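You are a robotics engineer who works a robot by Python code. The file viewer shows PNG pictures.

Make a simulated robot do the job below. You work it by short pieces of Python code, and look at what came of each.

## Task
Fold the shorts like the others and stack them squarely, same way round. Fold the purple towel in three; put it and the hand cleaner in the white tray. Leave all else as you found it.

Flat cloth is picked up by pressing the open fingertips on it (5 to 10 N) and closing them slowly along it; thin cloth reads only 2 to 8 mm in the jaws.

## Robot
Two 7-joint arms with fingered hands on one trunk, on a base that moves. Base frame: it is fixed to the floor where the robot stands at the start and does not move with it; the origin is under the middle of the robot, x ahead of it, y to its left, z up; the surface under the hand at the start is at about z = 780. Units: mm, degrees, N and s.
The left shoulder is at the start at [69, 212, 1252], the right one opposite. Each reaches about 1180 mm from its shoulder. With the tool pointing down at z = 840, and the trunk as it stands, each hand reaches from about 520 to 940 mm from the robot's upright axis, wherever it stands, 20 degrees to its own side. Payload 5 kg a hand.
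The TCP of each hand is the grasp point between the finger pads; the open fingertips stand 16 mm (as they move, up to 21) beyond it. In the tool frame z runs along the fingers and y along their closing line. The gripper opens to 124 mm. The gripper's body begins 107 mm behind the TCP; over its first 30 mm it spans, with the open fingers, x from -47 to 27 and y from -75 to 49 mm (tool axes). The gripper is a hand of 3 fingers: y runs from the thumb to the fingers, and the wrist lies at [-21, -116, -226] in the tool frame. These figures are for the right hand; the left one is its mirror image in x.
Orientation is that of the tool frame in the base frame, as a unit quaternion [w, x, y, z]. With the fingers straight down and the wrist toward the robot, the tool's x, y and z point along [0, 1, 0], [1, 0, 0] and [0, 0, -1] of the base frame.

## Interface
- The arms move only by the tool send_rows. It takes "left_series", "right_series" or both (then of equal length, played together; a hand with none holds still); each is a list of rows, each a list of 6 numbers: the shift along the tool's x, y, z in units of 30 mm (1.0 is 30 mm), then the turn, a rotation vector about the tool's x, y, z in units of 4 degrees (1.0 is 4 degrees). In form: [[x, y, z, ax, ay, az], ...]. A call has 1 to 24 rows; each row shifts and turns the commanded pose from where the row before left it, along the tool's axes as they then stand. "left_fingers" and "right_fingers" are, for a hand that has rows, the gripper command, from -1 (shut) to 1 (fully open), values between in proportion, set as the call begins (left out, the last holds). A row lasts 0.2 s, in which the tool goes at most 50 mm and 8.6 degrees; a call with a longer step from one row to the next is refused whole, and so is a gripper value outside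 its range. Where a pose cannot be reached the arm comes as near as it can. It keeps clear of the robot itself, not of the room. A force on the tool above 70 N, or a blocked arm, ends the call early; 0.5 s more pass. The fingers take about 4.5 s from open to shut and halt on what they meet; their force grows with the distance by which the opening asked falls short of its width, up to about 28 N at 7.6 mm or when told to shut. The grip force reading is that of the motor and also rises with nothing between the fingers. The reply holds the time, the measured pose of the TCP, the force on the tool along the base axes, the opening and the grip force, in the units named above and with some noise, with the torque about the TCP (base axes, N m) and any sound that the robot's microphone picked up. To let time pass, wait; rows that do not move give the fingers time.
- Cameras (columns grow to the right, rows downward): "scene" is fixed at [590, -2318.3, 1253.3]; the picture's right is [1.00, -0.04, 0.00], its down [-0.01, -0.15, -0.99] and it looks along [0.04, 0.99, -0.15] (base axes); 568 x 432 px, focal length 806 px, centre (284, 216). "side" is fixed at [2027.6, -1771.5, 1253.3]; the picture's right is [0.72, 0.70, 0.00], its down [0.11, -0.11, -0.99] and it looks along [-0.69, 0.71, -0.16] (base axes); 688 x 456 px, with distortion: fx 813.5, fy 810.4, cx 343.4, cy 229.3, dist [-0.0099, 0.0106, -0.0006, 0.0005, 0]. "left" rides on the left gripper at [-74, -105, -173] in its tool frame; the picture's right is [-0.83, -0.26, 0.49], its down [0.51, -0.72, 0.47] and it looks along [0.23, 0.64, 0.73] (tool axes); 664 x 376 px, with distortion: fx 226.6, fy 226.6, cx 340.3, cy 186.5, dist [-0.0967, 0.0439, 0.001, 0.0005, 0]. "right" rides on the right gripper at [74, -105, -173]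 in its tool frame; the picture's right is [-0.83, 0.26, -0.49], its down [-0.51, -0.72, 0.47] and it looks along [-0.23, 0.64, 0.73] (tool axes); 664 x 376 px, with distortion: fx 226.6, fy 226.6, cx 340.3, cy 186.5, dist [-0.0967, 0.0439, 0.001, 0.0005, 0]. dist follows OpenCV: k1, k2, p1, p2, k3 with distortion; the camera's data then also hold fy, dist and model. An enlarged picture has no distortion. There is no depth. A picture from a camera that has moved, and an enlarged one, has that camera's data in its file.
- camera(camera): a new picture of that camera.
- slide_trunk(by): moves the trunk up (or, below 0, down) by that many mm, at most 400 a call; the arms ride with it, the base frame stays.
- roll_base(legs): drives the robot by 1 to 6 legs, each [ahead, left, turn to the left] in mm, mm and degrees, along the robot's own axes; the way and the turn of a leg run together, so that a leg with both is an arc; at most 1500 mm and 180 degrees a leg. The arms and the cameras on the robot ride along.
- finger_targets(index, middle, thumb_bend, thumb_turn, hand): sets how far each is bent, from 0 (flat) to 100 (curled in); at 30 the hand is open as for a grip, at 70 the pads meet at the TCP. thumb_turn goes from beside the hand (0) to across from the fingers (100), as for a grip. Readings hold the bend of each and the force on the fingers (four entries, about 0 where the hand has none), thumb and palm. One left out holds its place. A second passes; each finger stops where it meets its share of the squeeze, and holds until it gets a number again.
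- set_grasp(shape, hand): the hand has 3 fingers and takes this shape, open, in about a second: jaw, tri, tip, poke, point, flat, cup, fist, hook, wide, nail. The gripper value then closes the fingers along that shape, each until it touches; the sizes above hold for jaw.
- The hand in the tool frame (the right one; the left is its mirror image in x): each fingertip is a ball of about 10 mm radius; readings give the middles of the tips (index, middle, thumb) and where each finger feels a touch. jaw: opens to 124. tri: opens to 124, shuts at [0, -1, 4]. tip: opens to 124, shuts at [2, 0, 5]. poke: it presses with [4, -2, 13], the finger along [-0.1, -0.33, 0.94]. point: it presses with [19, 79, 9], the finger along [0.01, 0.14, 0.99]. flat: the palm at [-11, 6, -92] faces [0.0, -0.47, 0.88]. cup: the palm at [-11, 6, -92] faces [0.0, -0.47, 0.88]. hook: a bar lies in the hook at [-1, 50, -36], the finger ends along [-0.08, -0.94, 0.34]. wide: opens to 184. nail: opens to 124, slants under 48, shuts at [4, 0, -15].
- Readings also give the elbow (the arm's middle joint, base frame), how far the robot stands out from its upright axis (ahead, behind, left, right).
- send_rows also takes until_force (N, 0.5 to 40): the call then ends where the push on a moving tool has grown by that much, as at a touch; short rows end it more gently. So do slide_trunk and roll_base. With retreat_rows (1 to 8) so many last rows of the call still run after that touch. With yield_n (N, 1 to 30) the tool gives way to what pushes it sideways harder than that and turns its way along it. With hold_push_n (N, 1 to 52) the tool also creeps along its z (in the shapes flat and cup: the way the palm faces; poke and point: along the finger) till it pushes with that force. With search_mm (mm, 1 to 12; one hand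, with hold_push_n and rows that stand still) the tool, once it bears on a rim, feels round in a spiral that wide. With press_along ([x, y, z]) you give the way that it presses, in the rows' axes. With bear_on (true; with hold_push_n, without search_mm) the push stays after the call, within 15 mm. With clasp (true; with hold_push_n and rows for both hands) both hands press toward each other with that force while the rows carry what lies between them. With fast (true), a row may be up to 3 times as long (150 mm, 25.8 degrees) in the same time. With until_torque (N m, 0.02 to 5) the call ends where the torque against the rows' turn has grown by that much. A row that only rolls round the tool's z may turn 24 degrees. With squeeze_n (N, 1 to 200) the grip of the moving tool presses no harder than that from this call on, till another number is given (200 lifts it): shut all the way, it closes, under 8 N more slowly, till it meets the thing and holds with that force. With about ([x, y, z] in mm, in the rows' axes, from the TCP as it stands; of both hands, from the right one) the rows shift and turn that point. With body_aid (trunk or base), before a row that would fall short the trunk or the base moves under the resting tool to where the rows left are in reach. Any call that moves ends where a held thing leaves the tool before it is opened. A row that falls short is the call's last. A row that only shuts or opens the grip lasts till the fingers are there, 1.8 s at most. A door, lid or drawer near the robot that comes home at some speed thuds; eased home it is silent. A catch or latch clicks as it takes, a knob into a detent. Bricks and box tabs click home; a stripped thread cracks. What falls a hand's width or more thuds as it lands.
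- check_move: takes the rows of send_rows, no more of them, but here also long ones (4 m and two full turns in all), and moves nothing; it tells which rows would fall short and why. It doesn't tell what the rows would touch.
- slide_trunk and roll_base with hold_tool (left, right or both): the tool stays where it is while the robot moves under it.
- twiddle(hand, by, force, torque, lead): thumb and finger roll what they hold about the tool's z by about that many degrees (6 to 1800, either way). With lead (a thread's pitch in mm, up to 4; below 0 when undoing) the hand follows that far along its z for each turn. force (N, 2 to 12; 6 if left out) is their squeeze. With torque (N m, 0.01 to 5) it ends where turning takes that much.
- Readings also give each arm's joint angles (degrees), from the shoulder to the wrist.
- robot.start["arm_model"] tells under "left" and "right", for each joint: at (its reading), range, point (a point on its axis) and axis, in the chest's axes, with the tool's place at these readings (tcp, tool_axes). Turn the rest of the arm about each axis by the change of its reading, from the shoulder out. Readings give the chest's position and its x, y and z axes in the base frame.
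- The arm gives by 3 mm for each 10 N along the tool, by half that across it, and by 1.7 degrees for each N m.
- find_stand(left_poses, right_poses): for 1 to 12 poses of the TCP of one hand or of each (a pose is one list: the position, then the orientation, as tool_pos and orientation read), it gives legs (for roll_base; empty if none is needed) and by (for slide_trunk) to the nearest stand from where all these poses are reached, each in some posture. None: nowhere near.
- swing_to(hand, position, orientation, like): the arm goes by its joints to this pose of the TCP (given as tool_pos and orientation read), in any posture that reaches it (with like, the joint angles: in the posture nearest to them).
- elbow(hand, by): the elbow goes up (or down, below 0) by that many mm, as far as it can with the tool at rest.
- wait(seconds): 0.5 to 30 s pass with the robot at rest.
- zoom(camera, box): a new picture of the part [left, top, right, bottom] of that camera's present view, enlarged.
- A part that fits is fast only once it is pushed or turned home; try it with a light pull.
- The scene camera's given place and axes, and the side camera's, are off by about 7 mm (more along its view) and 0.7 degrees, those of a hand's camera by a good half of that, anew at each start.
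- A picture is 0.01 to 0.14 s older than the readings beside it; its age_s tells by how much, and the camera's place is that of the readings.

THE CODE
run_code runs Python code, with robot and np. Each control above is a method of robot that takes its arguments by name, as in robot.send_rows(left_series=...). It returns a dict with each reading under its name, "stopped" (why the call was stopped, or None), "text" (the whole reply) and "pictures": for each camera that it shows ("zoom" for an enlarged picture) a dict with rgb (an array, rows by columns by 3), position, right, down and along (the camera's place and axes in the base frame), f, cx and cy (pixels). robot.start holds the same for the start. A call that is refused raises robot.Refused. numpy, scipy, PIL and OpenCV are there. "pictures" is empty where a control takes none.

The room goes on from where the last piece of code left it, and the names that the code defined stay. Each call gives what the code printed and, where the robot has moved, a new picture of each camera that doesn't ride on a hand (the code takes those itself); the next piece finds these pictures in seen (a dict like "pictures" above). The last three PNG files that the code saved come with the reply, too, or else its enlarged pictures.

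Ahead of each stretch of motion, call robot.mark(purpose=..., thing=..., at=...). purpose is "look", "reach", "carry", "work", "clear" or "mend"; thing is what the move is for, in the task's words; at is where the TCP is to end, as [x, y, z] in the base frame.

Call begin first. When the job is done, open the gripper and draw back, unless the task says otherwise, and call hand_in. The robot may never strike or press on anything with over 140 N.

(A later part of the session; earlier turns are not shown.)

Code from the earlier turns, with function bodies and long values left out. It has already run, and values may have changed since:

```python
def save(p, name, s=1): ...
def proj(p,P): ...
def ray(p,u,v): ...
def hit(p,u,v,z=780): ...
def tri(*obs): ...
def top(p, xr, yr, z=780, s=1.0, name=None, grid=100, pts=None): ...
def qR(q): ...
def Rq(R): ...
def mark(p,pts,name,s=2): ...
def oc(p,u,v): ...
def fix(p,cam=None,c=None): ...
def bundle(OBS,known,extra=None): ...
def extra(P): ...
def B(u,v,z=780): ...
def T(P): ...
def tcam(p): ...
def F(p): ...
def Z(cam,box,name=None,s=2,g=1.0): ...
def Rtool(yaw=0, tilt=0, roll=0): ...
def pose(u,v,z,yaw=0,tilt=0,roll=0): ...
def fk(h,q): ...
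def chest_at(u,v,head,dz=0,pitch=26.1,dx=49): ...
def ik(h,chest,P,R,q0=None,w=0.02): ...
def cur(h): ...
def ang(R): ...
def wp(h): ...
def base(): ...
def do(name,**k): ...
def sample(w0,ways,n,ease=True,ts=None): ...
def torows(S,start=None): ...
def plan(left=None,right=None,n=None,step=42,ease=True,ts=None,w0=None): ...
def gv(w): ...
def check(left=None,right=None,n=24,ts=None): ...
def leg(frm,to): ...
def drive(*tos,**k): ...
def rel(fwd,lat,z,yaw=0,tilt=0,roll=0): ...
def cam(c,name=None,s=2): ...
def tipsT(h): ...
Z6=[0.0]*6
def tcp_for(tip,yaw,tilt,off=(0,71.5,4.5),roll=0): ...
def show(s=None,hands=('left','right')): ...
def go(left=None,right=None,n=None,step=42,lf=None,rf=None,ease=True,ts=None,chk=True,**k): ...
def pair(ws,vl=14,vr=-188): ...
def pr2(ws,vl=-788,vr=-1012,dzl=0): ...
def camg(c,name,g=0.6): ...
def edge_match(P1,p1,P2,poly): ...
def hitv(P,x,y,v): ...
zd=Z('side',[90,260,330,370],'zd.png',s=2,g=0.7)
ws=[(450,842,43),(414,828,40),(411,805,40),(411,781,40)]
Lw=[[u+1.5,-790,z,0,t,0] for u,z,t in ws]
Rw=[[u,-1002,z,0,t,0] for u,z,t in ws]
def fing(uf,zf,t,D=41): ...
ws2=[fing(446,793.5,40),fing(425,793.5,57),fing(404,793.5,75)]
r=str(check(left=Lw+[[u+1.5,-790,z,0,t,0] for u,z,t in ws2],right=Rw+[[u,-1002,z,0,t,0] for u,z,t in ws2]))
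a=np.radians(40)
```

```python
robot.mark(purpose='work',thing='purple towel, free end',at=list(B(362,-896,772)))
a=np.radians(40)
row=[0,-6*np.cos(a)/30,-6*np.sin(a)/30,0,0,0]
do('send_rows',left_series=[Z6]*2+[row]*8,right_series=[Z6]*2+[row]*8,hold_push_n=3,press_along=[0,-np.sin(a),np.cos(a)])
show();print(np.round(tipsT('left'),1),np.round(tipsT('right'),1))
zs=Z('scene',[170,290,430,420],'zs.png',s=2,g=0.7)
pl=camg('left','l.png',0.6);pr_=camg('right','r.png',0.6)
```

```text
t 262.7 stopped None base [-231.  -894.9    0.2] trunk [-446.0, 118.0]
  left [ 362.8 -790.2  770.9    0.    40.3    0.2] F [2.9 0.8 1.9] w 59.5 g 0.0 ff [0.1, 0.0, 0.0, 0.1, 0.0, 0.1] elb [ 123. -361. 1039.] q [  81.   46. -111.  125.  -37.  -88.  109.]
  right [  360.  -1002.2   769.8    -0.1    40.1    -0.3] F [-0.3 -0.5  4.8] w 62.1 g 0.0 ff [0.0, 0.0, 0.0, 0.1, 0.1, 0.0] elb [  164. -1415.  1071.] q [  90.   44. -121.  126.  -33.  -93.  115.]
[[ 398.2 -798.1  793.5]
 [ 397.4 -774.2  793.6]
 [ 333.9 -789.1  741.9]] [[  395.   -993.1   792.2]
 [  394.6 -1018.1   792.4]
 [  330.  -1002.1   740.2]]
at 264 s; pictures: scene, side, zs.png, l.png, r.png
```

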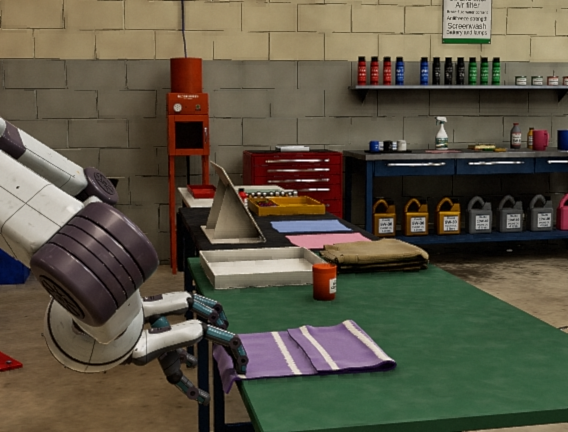

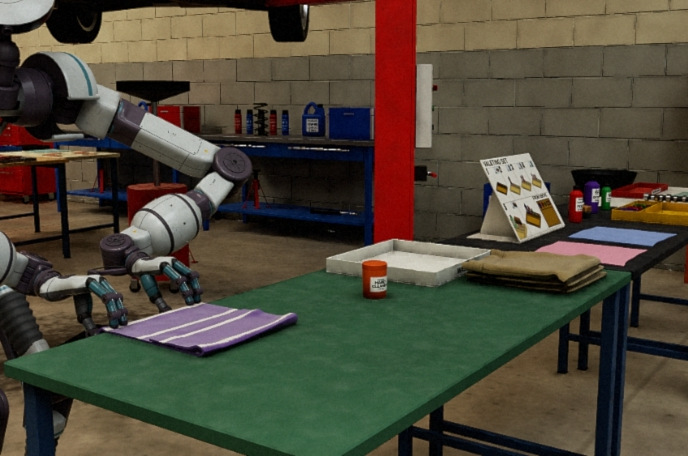

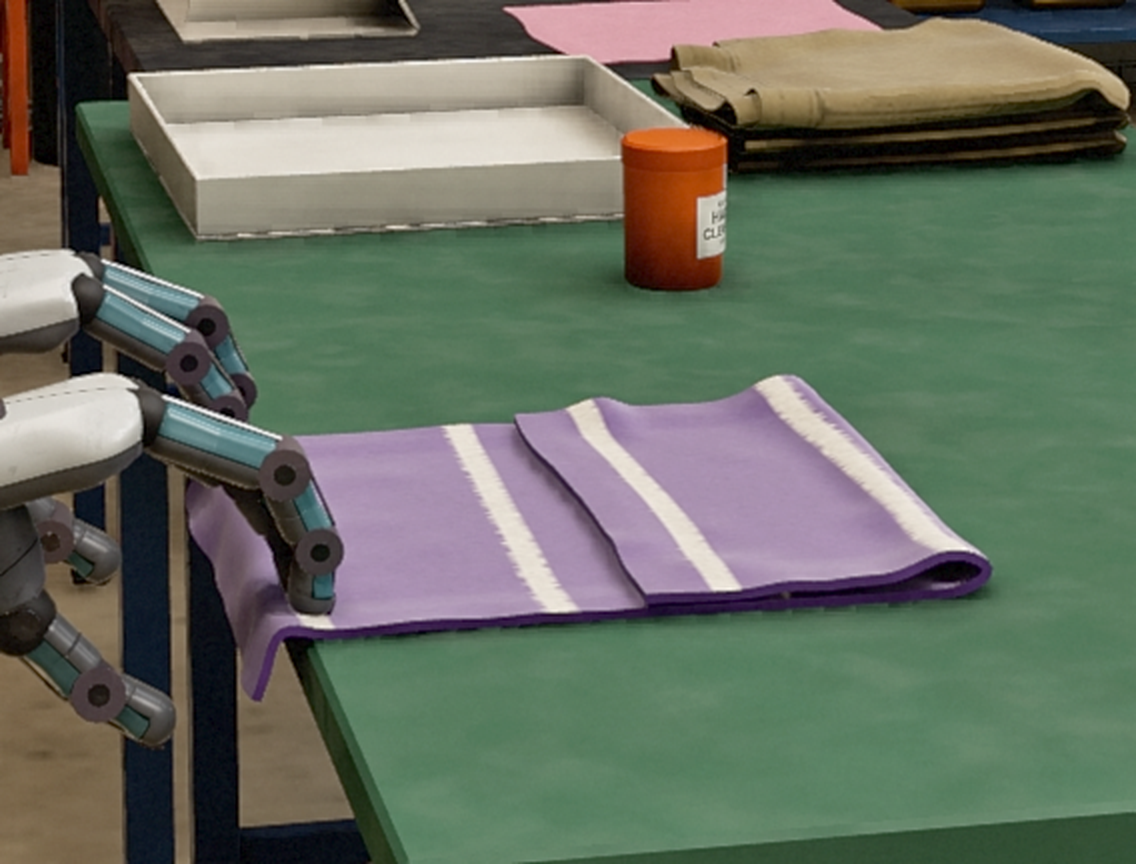

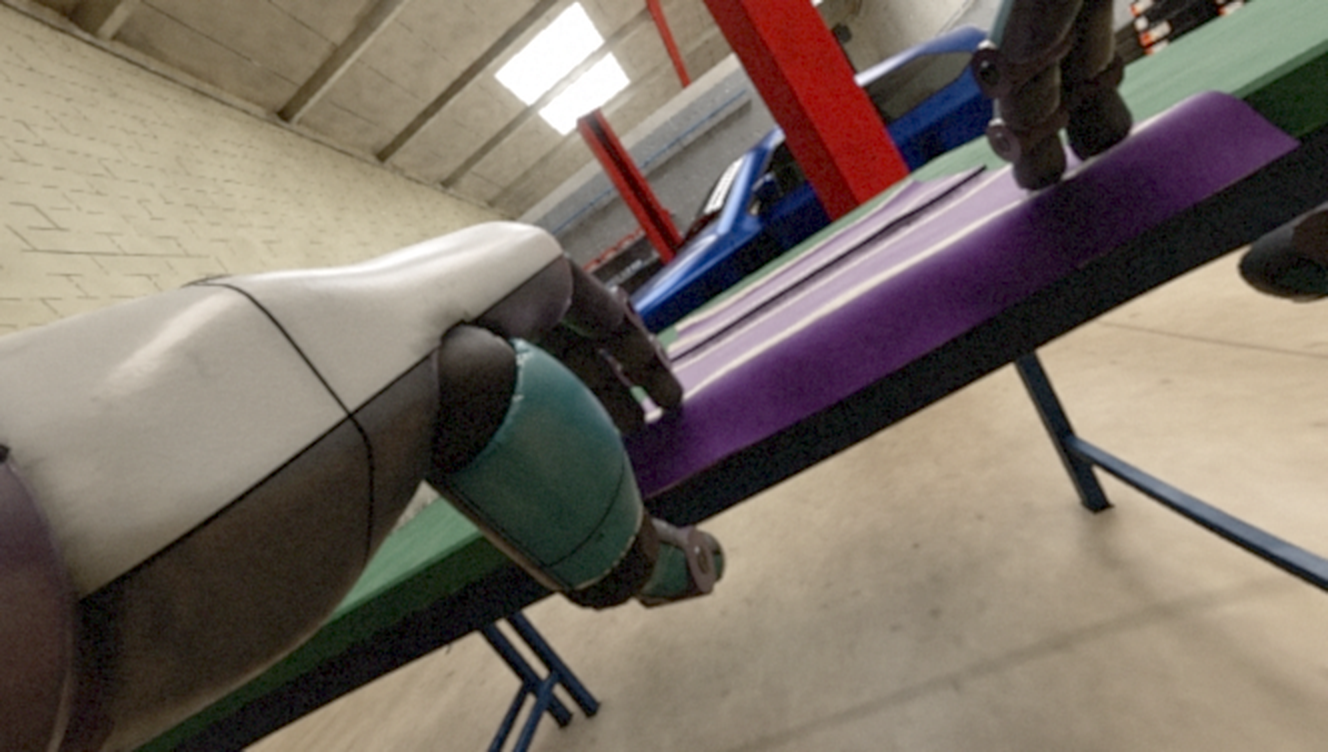

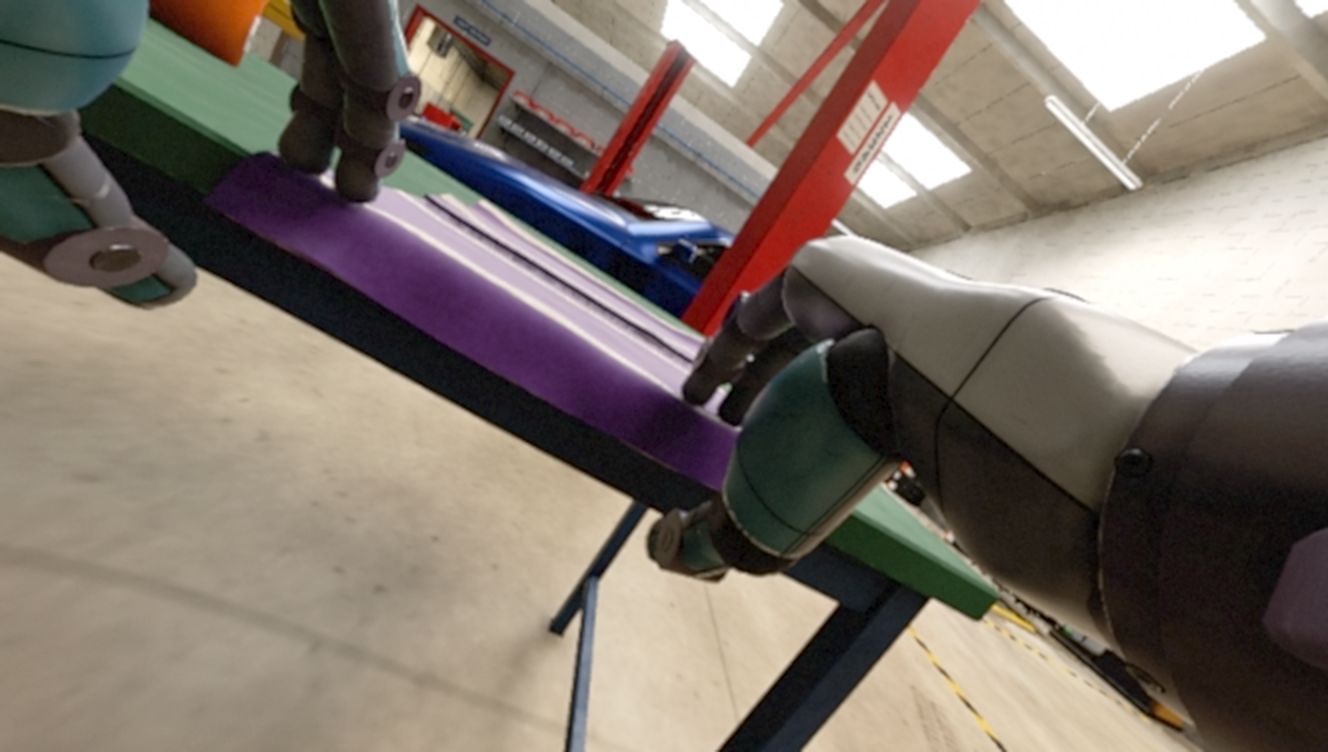

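```python
zs2=Z('scene',[195,340,275,410],'zs2.png',s=2,g=0.6)
S=F(zs);L=F(pl);Rr=F(pr_)
for p in [(257,699),(272,645),(285,630),(305,645),(648,597),(992,570)]: print(p,np.round(hitv(S,p[0]/2,p[1]/2,-1036)))
print(edge_match(Rr,(206,201),S,[(186,480),(186,520),(195,540)]))
print(edge_match(Rr,(240,222),L,[(640,498),(700,470)]), edge_match(Rr,(400,312),L,[(640,498),(800,420),(1000,312)]))
def thumb(ut,zt,t,D):
    a=np.radians(t); return (ut+D*np.cos(a)-3*np.sin(a), zt+D*np.sin(a)+3*np.cos(a), t)
for tt in (85,92,100):
    ws=[thumb(332,740,52,39),thumb(346,727,68,36),thumb(376,730,tt,35),thumb(378,745,tt,35),thumb(371,762,tt,35),thumb(368,772,tt,35),thumb(378,774,tt,35)]
    Lw=[[u+2.5,-790,z,0,t,0] for u,z,t in ws];Rw=[[u,-1002,z,0,t,0] for u,z,t in ws]
    print(tt,str(check(left=Lw,right=Rw)).split('\n')[0])
```

```text
(257, 699) [  372. -1036.   757.]
(272, 645) [  379. -1036.   779.]
(285, 630) [  384. -1036.   785.]
(305, 645) [  392. -1036.   778.]
(648, 597) [  534. -1036.   788.]
(992, 570) [  683. -1036.   789.]
(array([ 377.8, -764.8,  760.3]), [0.0, 0.0], array([186., 495.]))
(array([ 330. , -810.5,  774.7]), [1.3, 1.3], array([697., 471.])) (array([ 254.8, -894.5,  801.4]), [0.9, 0.9], array([1000.,  312.]))
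85 every row is in reach
92 every row is in reach
100 every row is in reach
at 264 s; pictures: scene, side, zs2.png
```

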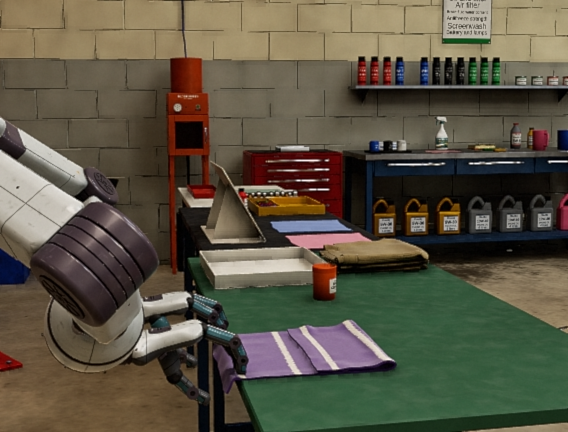

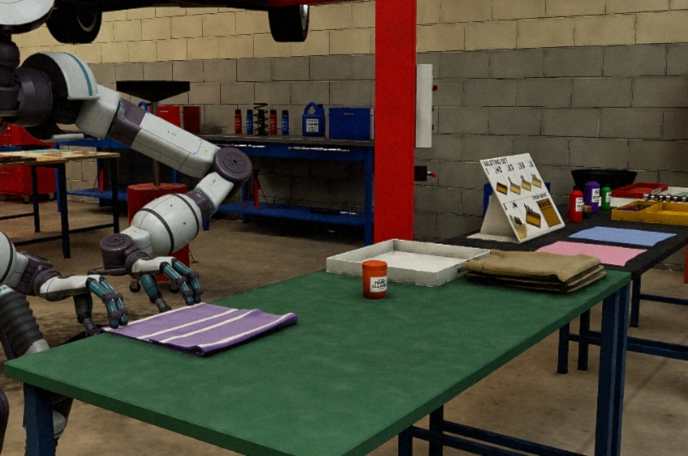

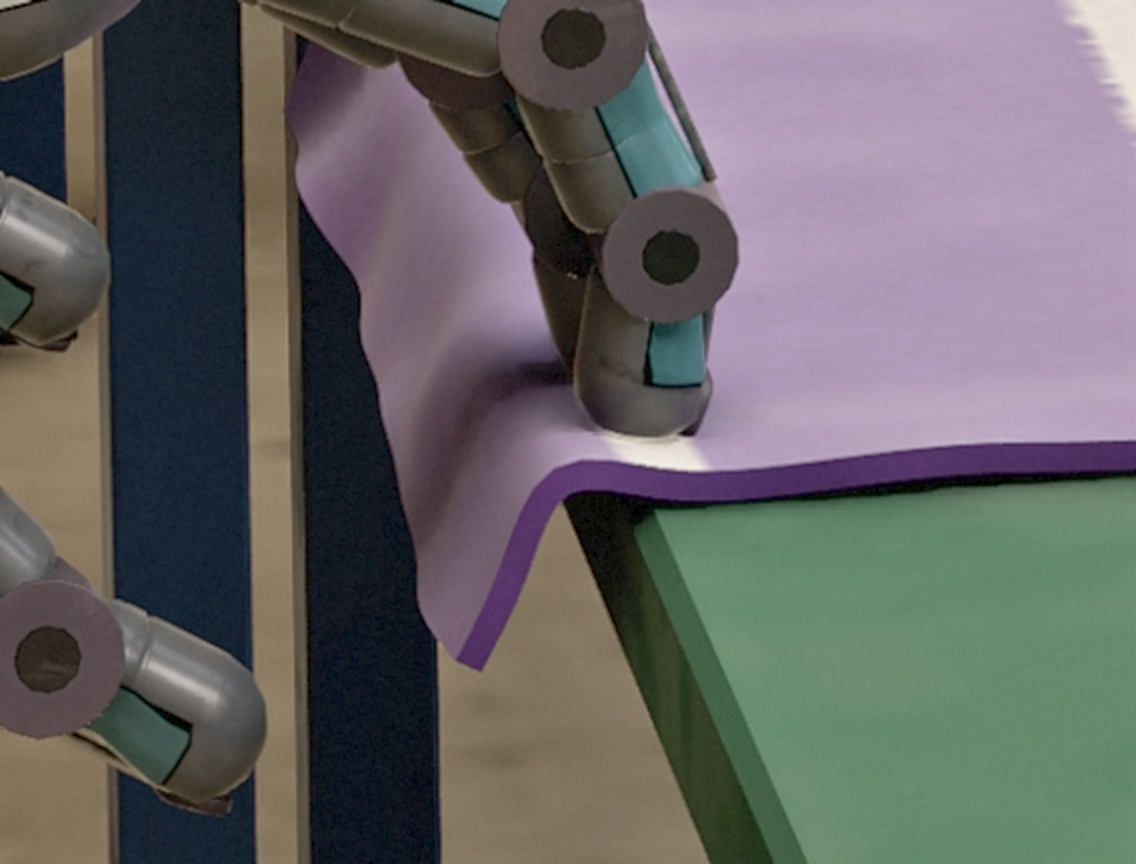

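```python
robot.mark(purpose='reach',thing='purple towel, free end',at=list(B(372,-896,805)))
ws=[thumb(332,742,52,39),thumb(346,729,72,36),thumb(368,731,92,35),thumb(380,740,98,35)]
Lw=[[u+4,-790,z,0,t,0] for u,z,t in ws];Rw=[[u,-1002,z,0,t,0] for u,z,t in ws]
go(left=Lw,right=Rw,n=12,lf=52,rf=50)
print(np.round(tipsT('left'),1),np.round(tipsT('right'),1))
zs2=Z('scene',[180,320,290,425],'zs2.png',s=2,g=0.6)
pl=camg('left','l.png',0.5);pr_=camg('right','r.png',0.5)
```

```text
t 266.7 stopped None base [-230.9 -894.9    0.2] trunk [-446.0, 118.0]
  left [ 376.6 -789.8  774.1    0.    98.    -0.3] F [3.7 2.9 0.6] w 52.2 g 0.0 ff [0.0, 0.0, 0.1, 0.1, 0.1, 0.0] elb [  47. -439.  895.] q [  56.   35.  -94.   88. -102. -103.  125.]
  right [  372.1 -1002.1   773.6     0.3    98.      0.1] F [ 0.  -0.3  1.3] w 49.3 g 0.1 ff [0.0, 0.0, 0.0, 0.0, 0.0, 0.0] elb [   44. -1356.   894.] q [  56.   35.  -93.   89. -102. -102.  125.]
[[ 376.6 -797.7  810.2]
 [ 376.7 -773.3  809.9]
 [ 384.5 -790.1  738.9]] [[  372.2  -994.    807.7]
 [  372.1 -1018.    809.1]
 [  380.9 -1002.5   738.4]]
at 267 s; pictures: scene, side, zs2.png, l.png, r.png
```

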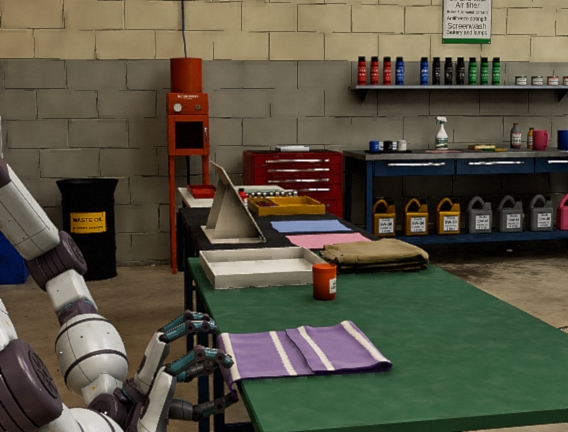

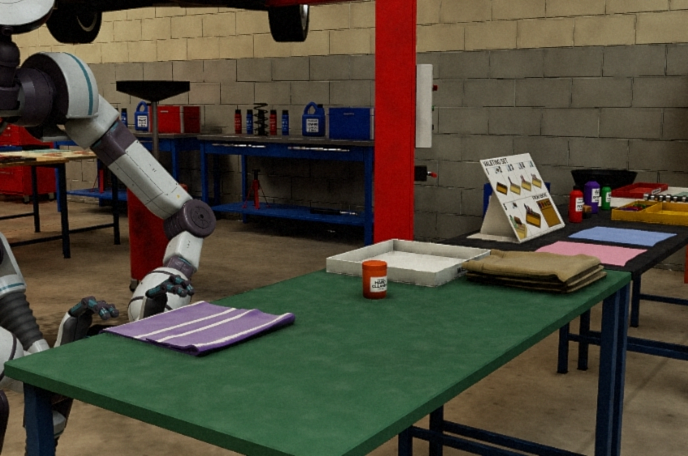

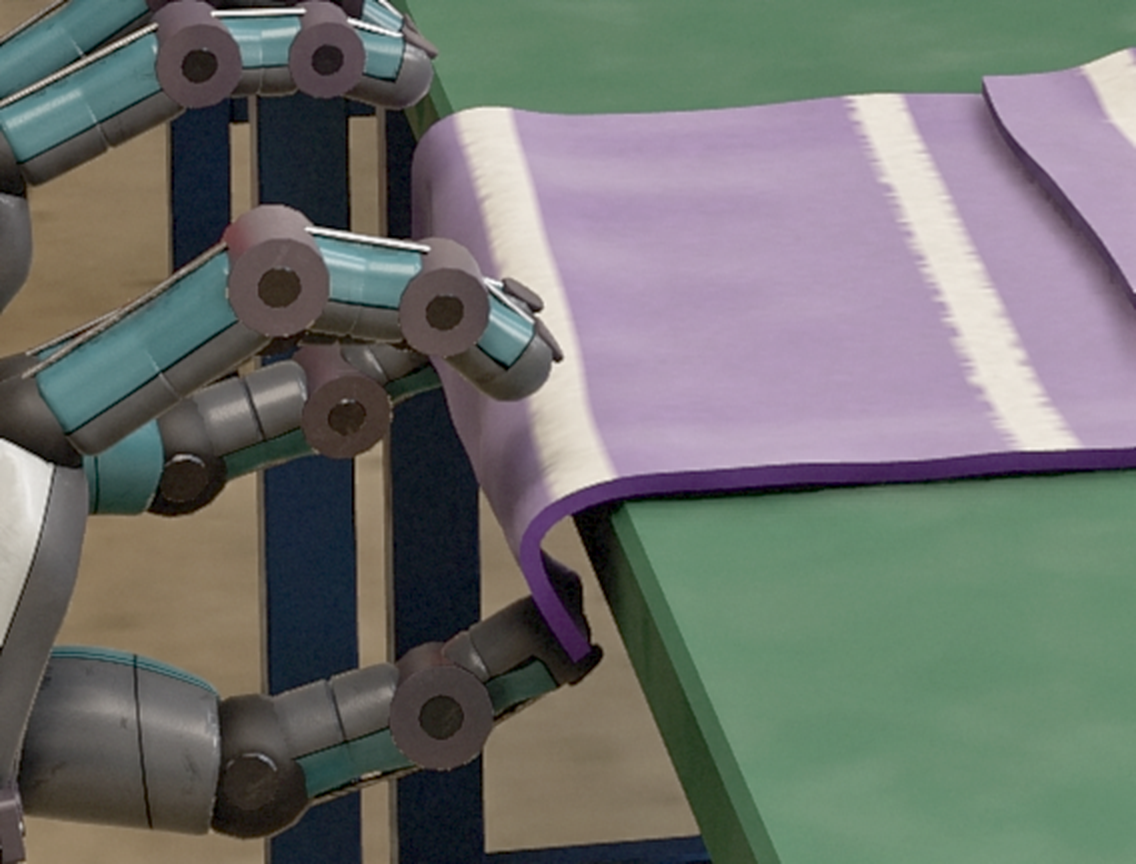

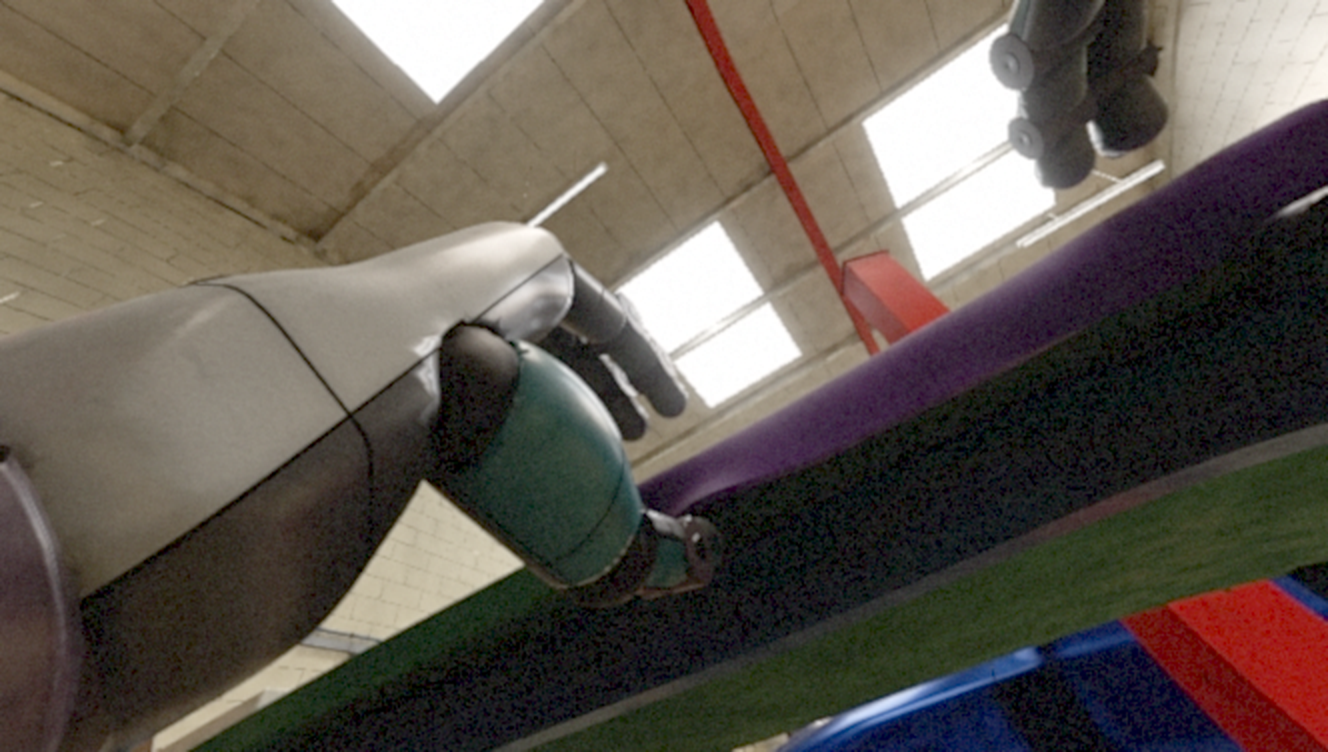

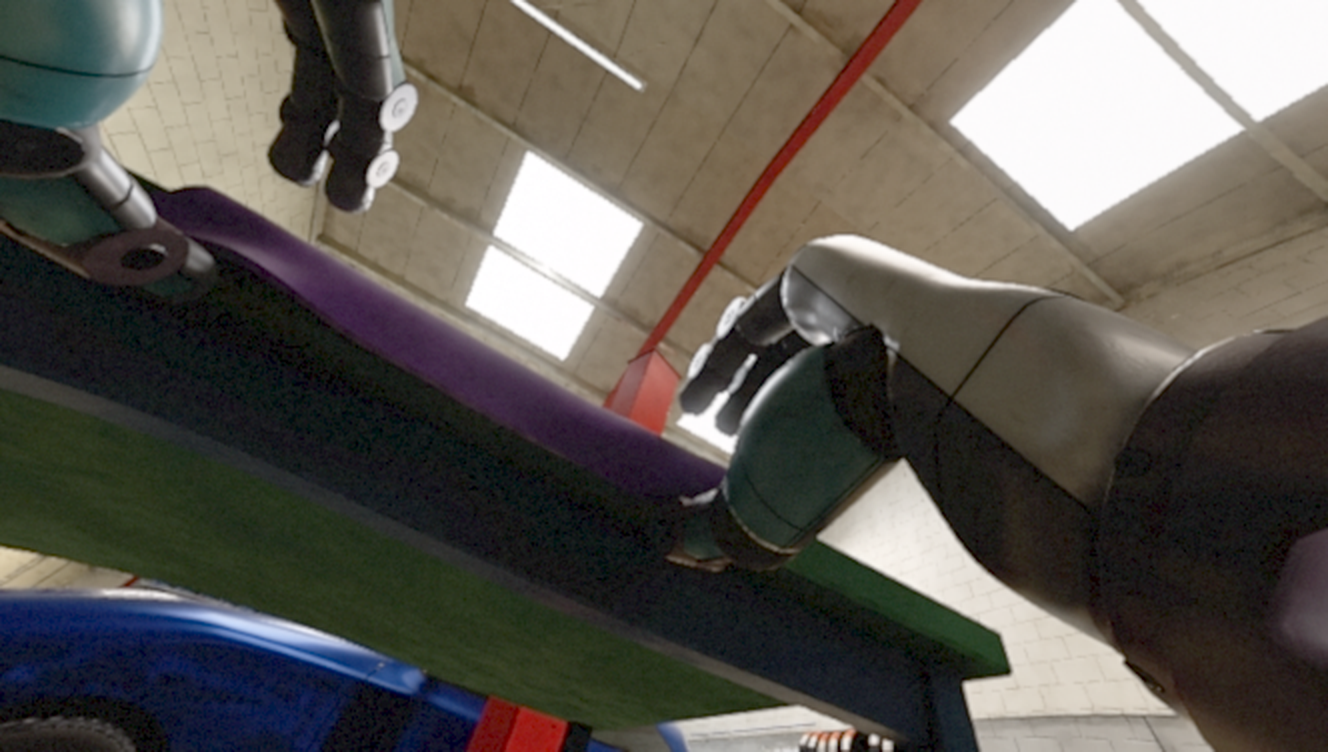

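```python
zr=Z('right',[30,60,180,170],'zr.png',s=2,g=0.35)
zl=Z('left',[290,200,420,310],'zl.png',s=2,g=0.35)
zs2=Z('scene',[200,360,270,420],'zs2.png',s=2,g=0.45)
S=F(zs2)
```

```text
at 267 s; pictures: zr.png, zl.png, zs2.png
```

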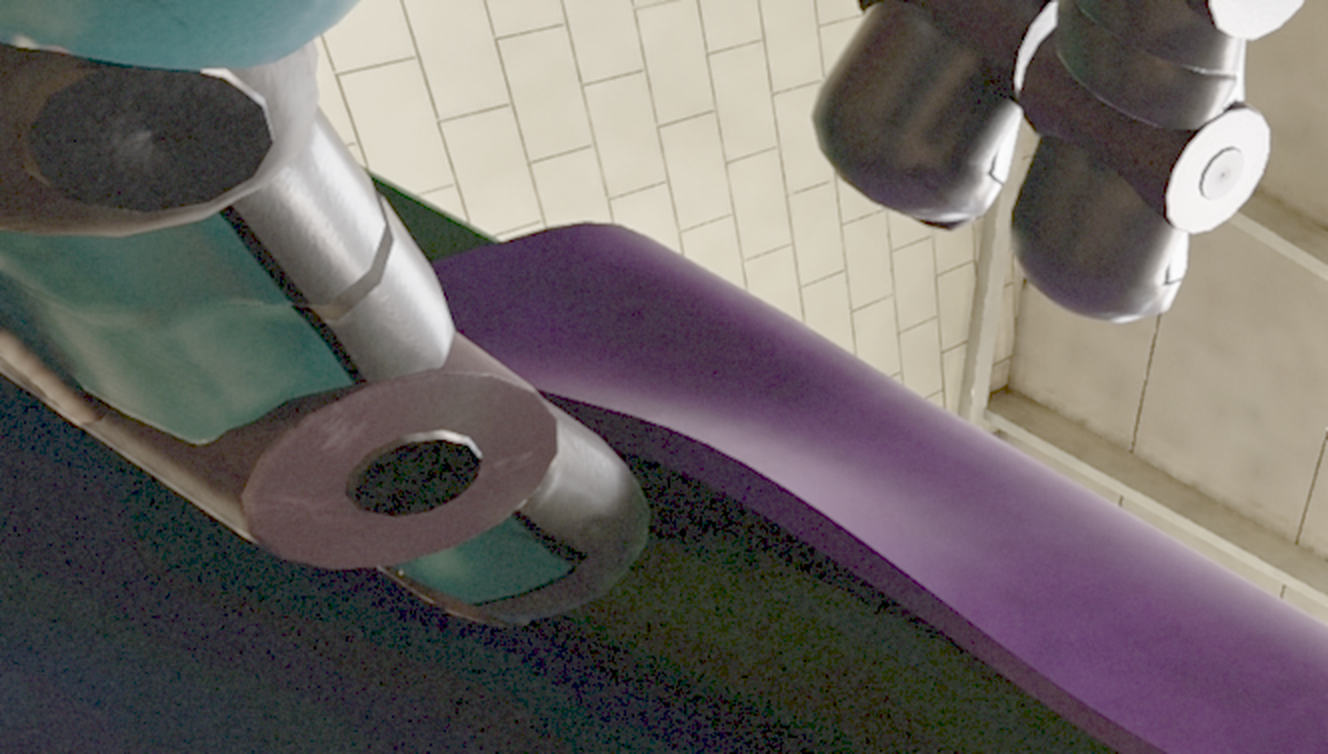

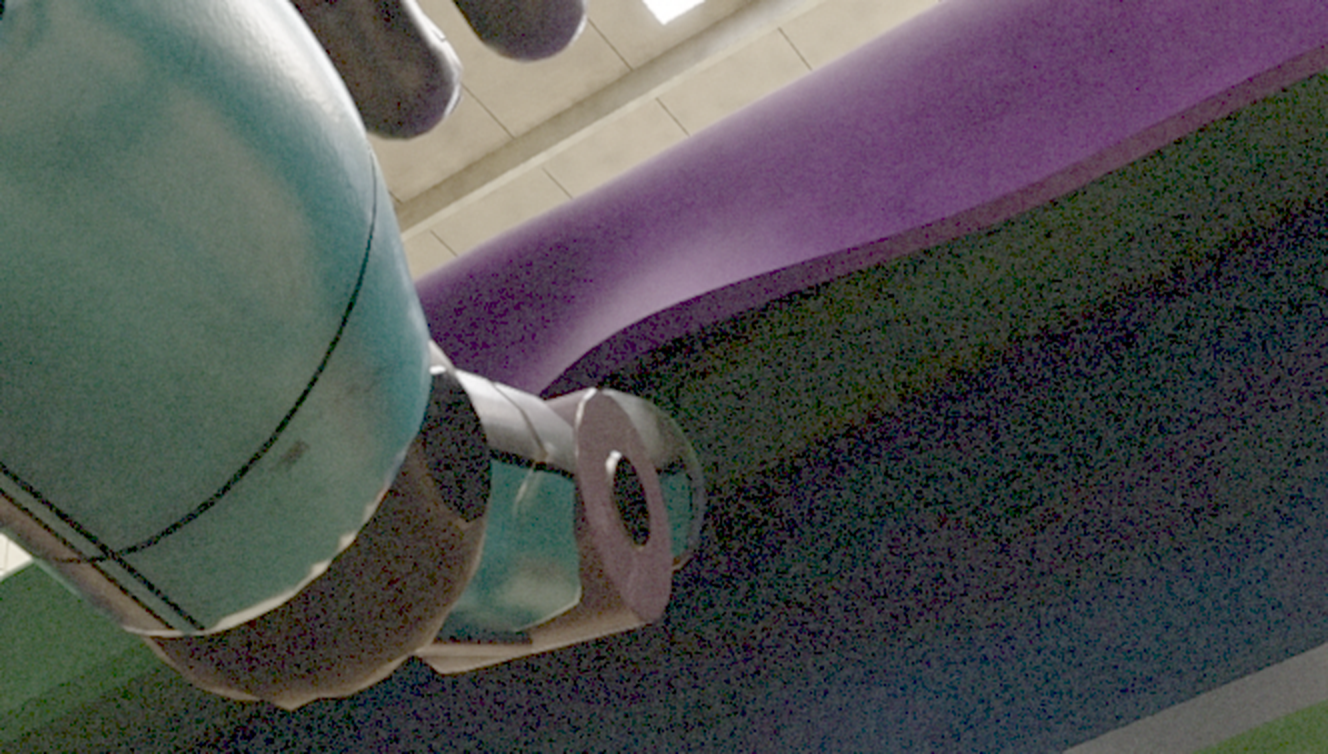

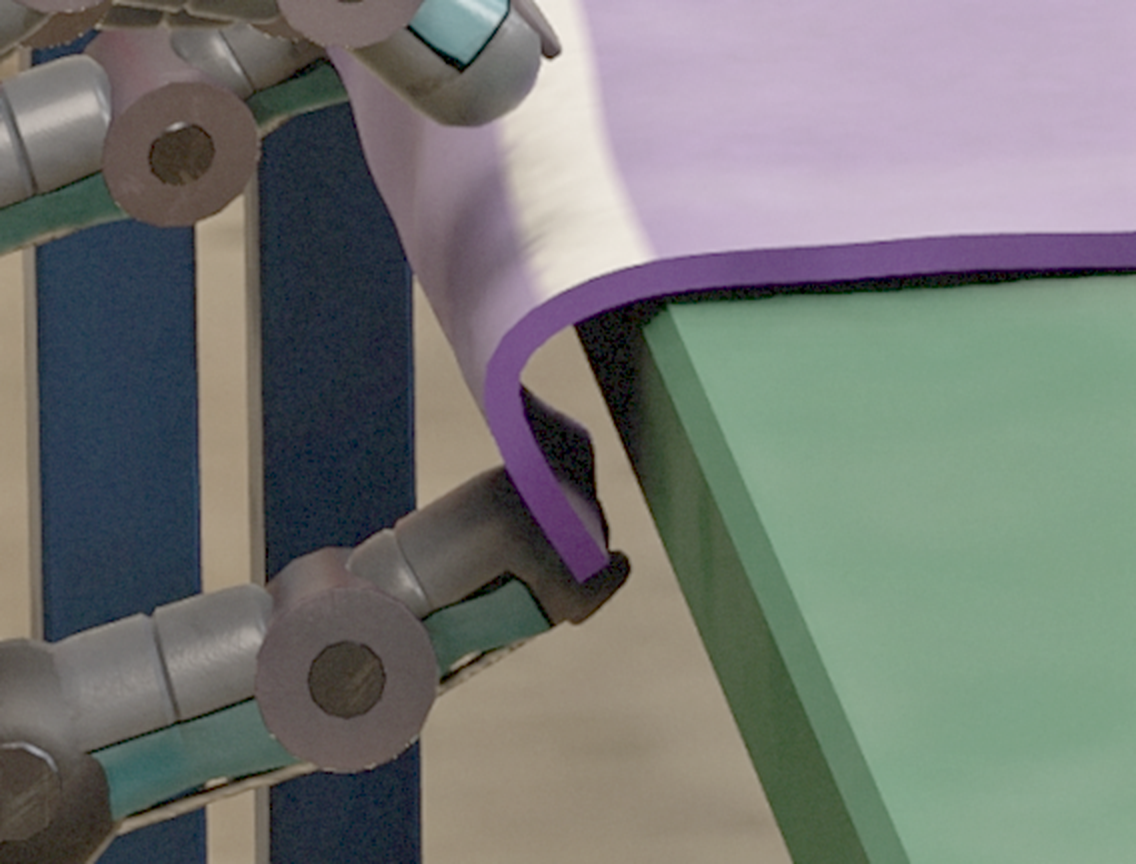

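```python
S=F(zs2);Rr=F(pr_);L=F(pl)
def hitu(P,x,y,u):
    o=np.array(P['position'],float); a=hit(P,x,y,700);b=hit(P,x,y,800);t=(u-a[0])/(b[0]-a[0]);return a+(b-a)*t
for p in [(595,570),(500,400),(655,320),(668,305)]: print('scene',p,np.round(hitv(S,p[0]/2,p[1]/2,-1036),1))
print('thumb',np.round(proj(S,tipsT('right')[2])*2))
for p in [(1001,633),(1010,672),(962,680),(820,541),(790,575)]: print('right',p,np.round(hitu(Rr,p[0]/2,p[1]/2,391),1))
z=Z('right',[440,280,540,376],'zr.png',s=2,g=0.4)
show()
```

```text
scene (595, 570) [  386.4 -1036.    746.5]
scene (500, 400) [  375. -1036.   769.]
scene (655, 320) [  394.2 -1036.    777.6]
scene (668, 305) [  395.8 -1036.    779.4]
thumb [511. 541.]
right (1001, 633) [  391.  -1276.3   784.3]
right (1010, 672) [  391.  -1272.    759.3]
right (962, 680) [  391.  -1217.5   739.6]
right (820, 541) [  391.  -1106.8   783. ]
right (790, 575) [  391.  -1084.4   753.6]
t 266.7 stopped None base [-230.9 -894.9    0.2] trunk [-446.0, 118.0]
  left [ 376.6 -789.8  774.1    0.    98.    -0.3] F [3.7 2.9 0.6] w 52.2 g 0.0 ff [0.0, 0.0, 0.1, 0.1, 0.1, 0.0] elb [  47. -439.  895.] q [  56.   35.  -94.   88. -102. -103.  125.]
  right [  372.1 -1002.1   773.6     0.3    98.      0.1] F [ 0.  -0.3  1.3] w 49.3 g 0.1 ff [0.0, 0.0, 0.0, 0.0, 0.0, 0.0] elb [   44. -1356.   894.] q [  56.   35.  -93.   89. -102. -102.  125.]
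at 267 s; pictures: zr.png
```

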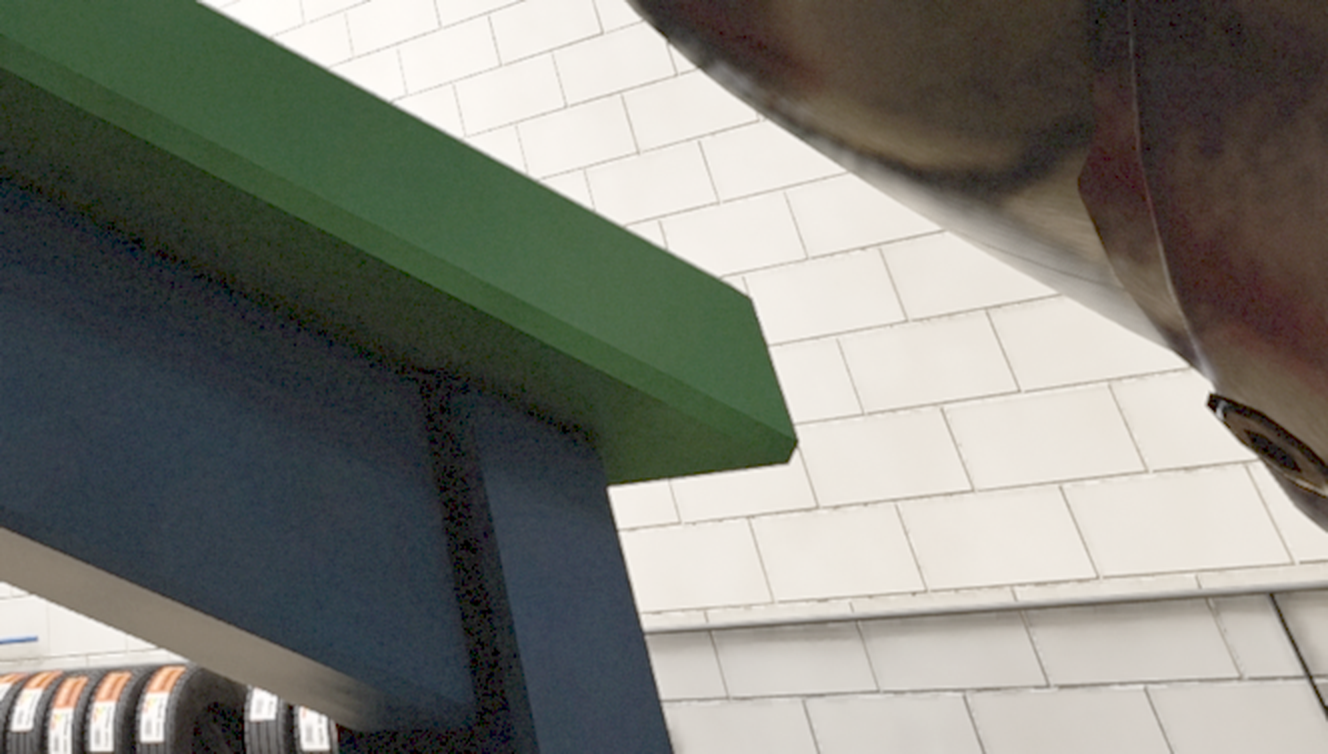

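```python
robot.mark(purpose='mend',thing='purple towel, free end',at=list(B(360,-896,776)))
go(left=[[363,-790,777,0,98,0]],right=[[358,-1002,776,0,98,0]],n=4)
print(np.round(tipsT('left'),1)[2],np.round(tipsT('right'),1)[2])
zr=Z('right',[30,60,180,170],'zr.png',s=2,g=0.35)
zs2=Z('scene',[190,340,270,420],'zs2.png',s=2,g=0.45)
```

```text
t 267.9 stopped None base [-231.  -894.9    0.2] trunk [-446.0, 118.0]
  left [ 363.1 -789.6  776.8   -0.    97.9    0.2] F [3.7 2.9 0.5] w 52.2 g 0.0 ff [0.1, 0.0, 0.0, 0.1, 0.0, 0.1] elb [  27. -432.  889.] q [  53.   36.  -90.   90. -105. -101.  124.]
  right [  359.  -1002.2   775.6    -0.3    97.8     0.2] F [-0.3  0.2  1.3] w 49.3 g 0.1 ff [0.1, 0.0, 0.1, 0.0, 0.0, 0.0] elb [   22. -1359.   886.] q [  52.   36.  -90.   90. -105. -101.  124.]
[ 371.  -789.6  741.6] [  367.7 -1002.6   740.3]
at 268 s; pictures: scene, side, zr.png, zs2.png
```

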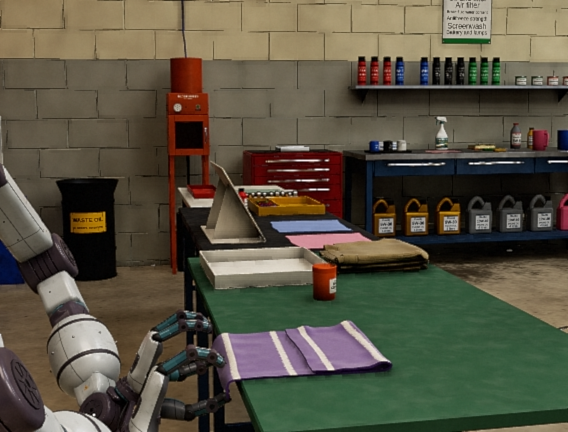

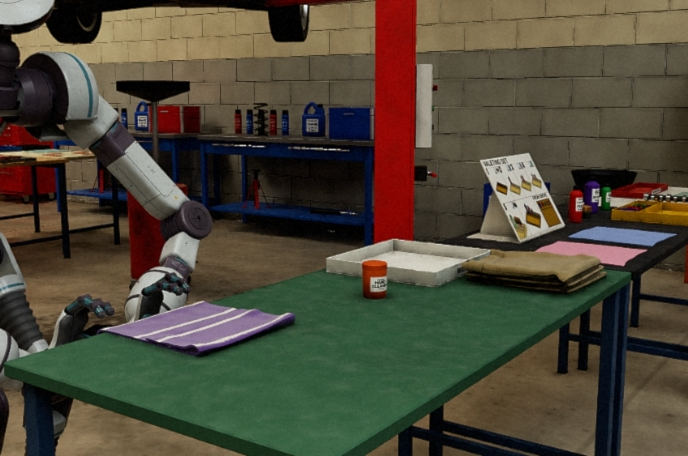

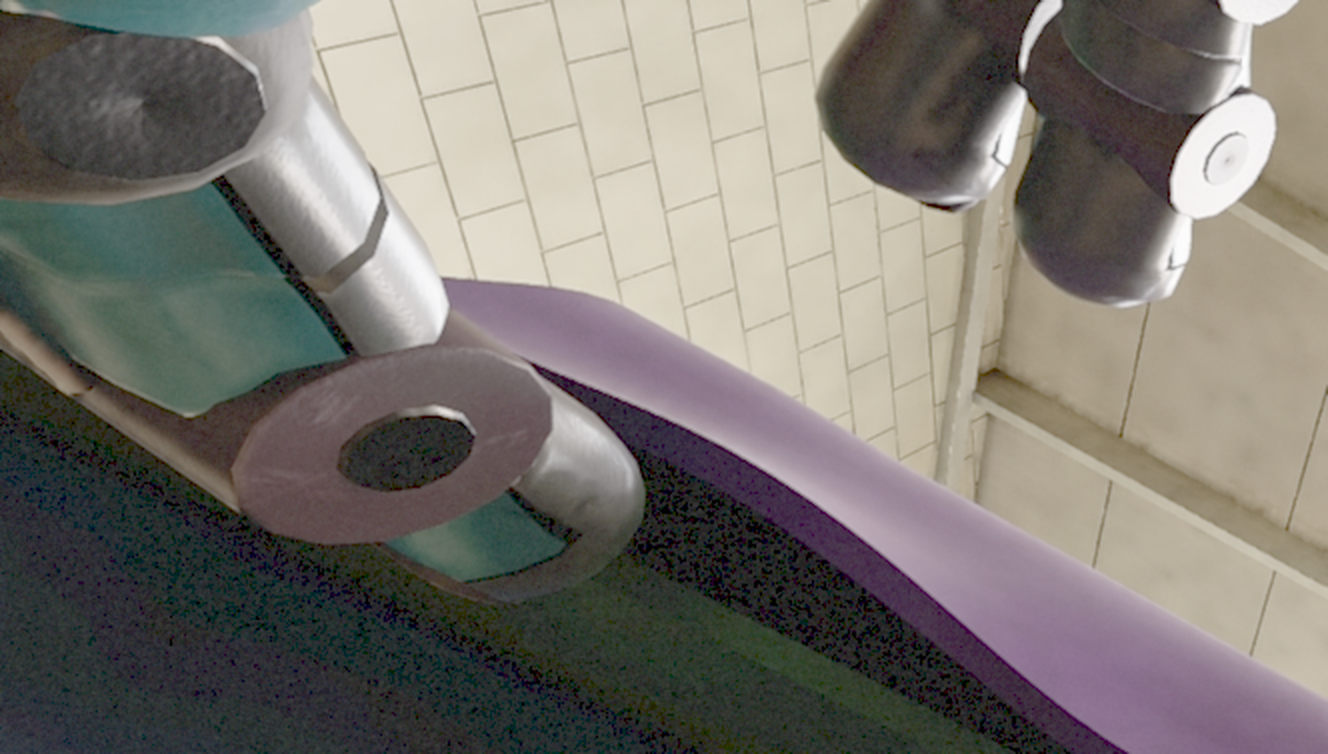

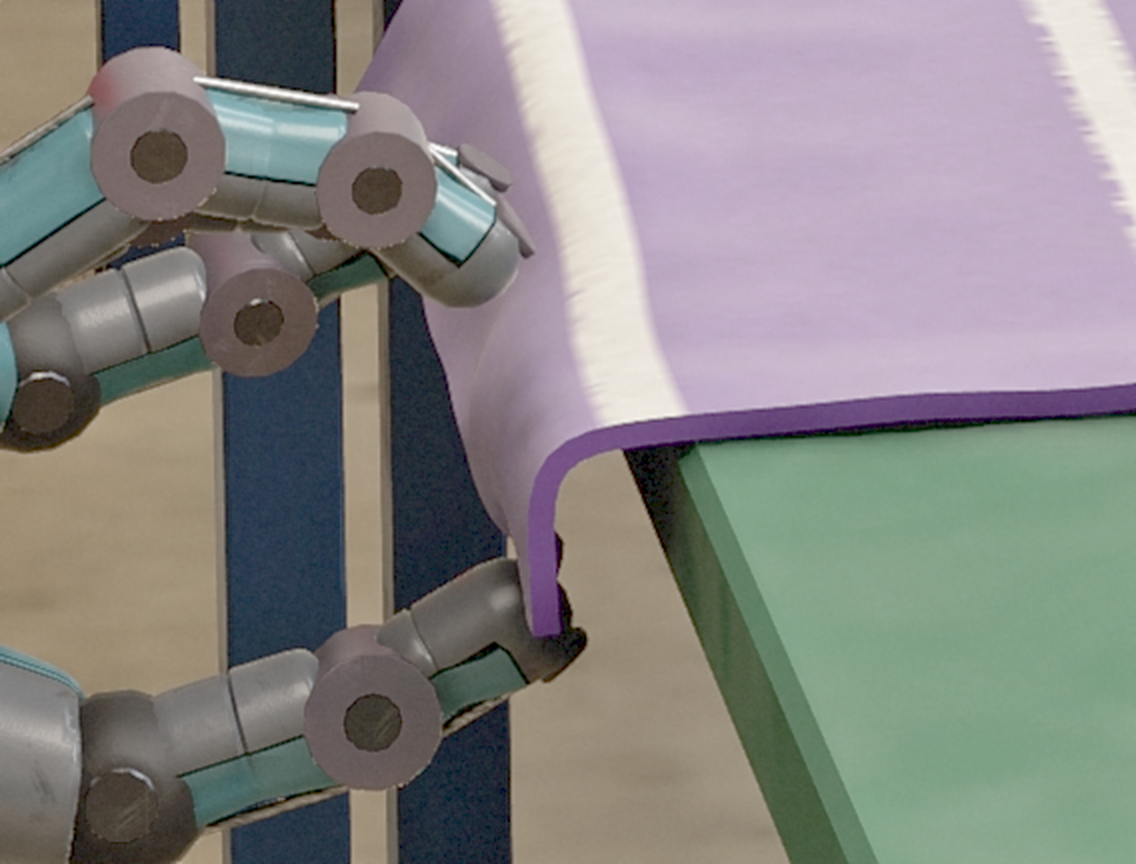

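```python
robot.mark(purpose='reach',thing='purple towel, free end',at=list(B(346,-896,803)))
ws=[(350,781),(344,791),(343,803)]
go(left=[[u+4,-790,z+0.5,0,98,0] for u,z in ws],right=[[u,-1002,z,0,98,0] for u,z in ws],n=6)
print(np.round(tipsT('left'),1)[2],np.round(tipsT('right'),1)[2])
zr=Z('right',[30,60,180,170],'zr.png',s=2,g=0.35)
zs2=Z('scene',[180,325,270,415],'zs2.png',s=2,g=0.45)
```

```text
t 269.4 stopped None base [-230.9 -894.9    0.2] trunk [-446.0, 118.0]
  left [ 347.7 -790.1  803.1   -0.    97.9    0.2] F [3.6 2.7 0.3] w 52.2 g 0.0 ff [0.1, 0.1, 0.0, 0.0, 0.0, 0.0] elb [  20. -416.  898.] q [  53.   38.  -90.   96. -106. -100.  121.]
  right [  342.5 -1001.    802.5     0.1    98.2    -0.4] F [ 0.1 -0.3  1.4] w 49.3 g 0.0 ff [0.0, 0.1, 0.0, 0.0, 0.1, 0.1] elb [   17. -1377.   896.] q [  52.   38.  -90.   96. -106. -100.  121.]
[ 355.6 -790.1  767.9] [  351.4 -1001.7   767.3]
at 269 s; pictures: scene, side, zr.png, zs2.png
```

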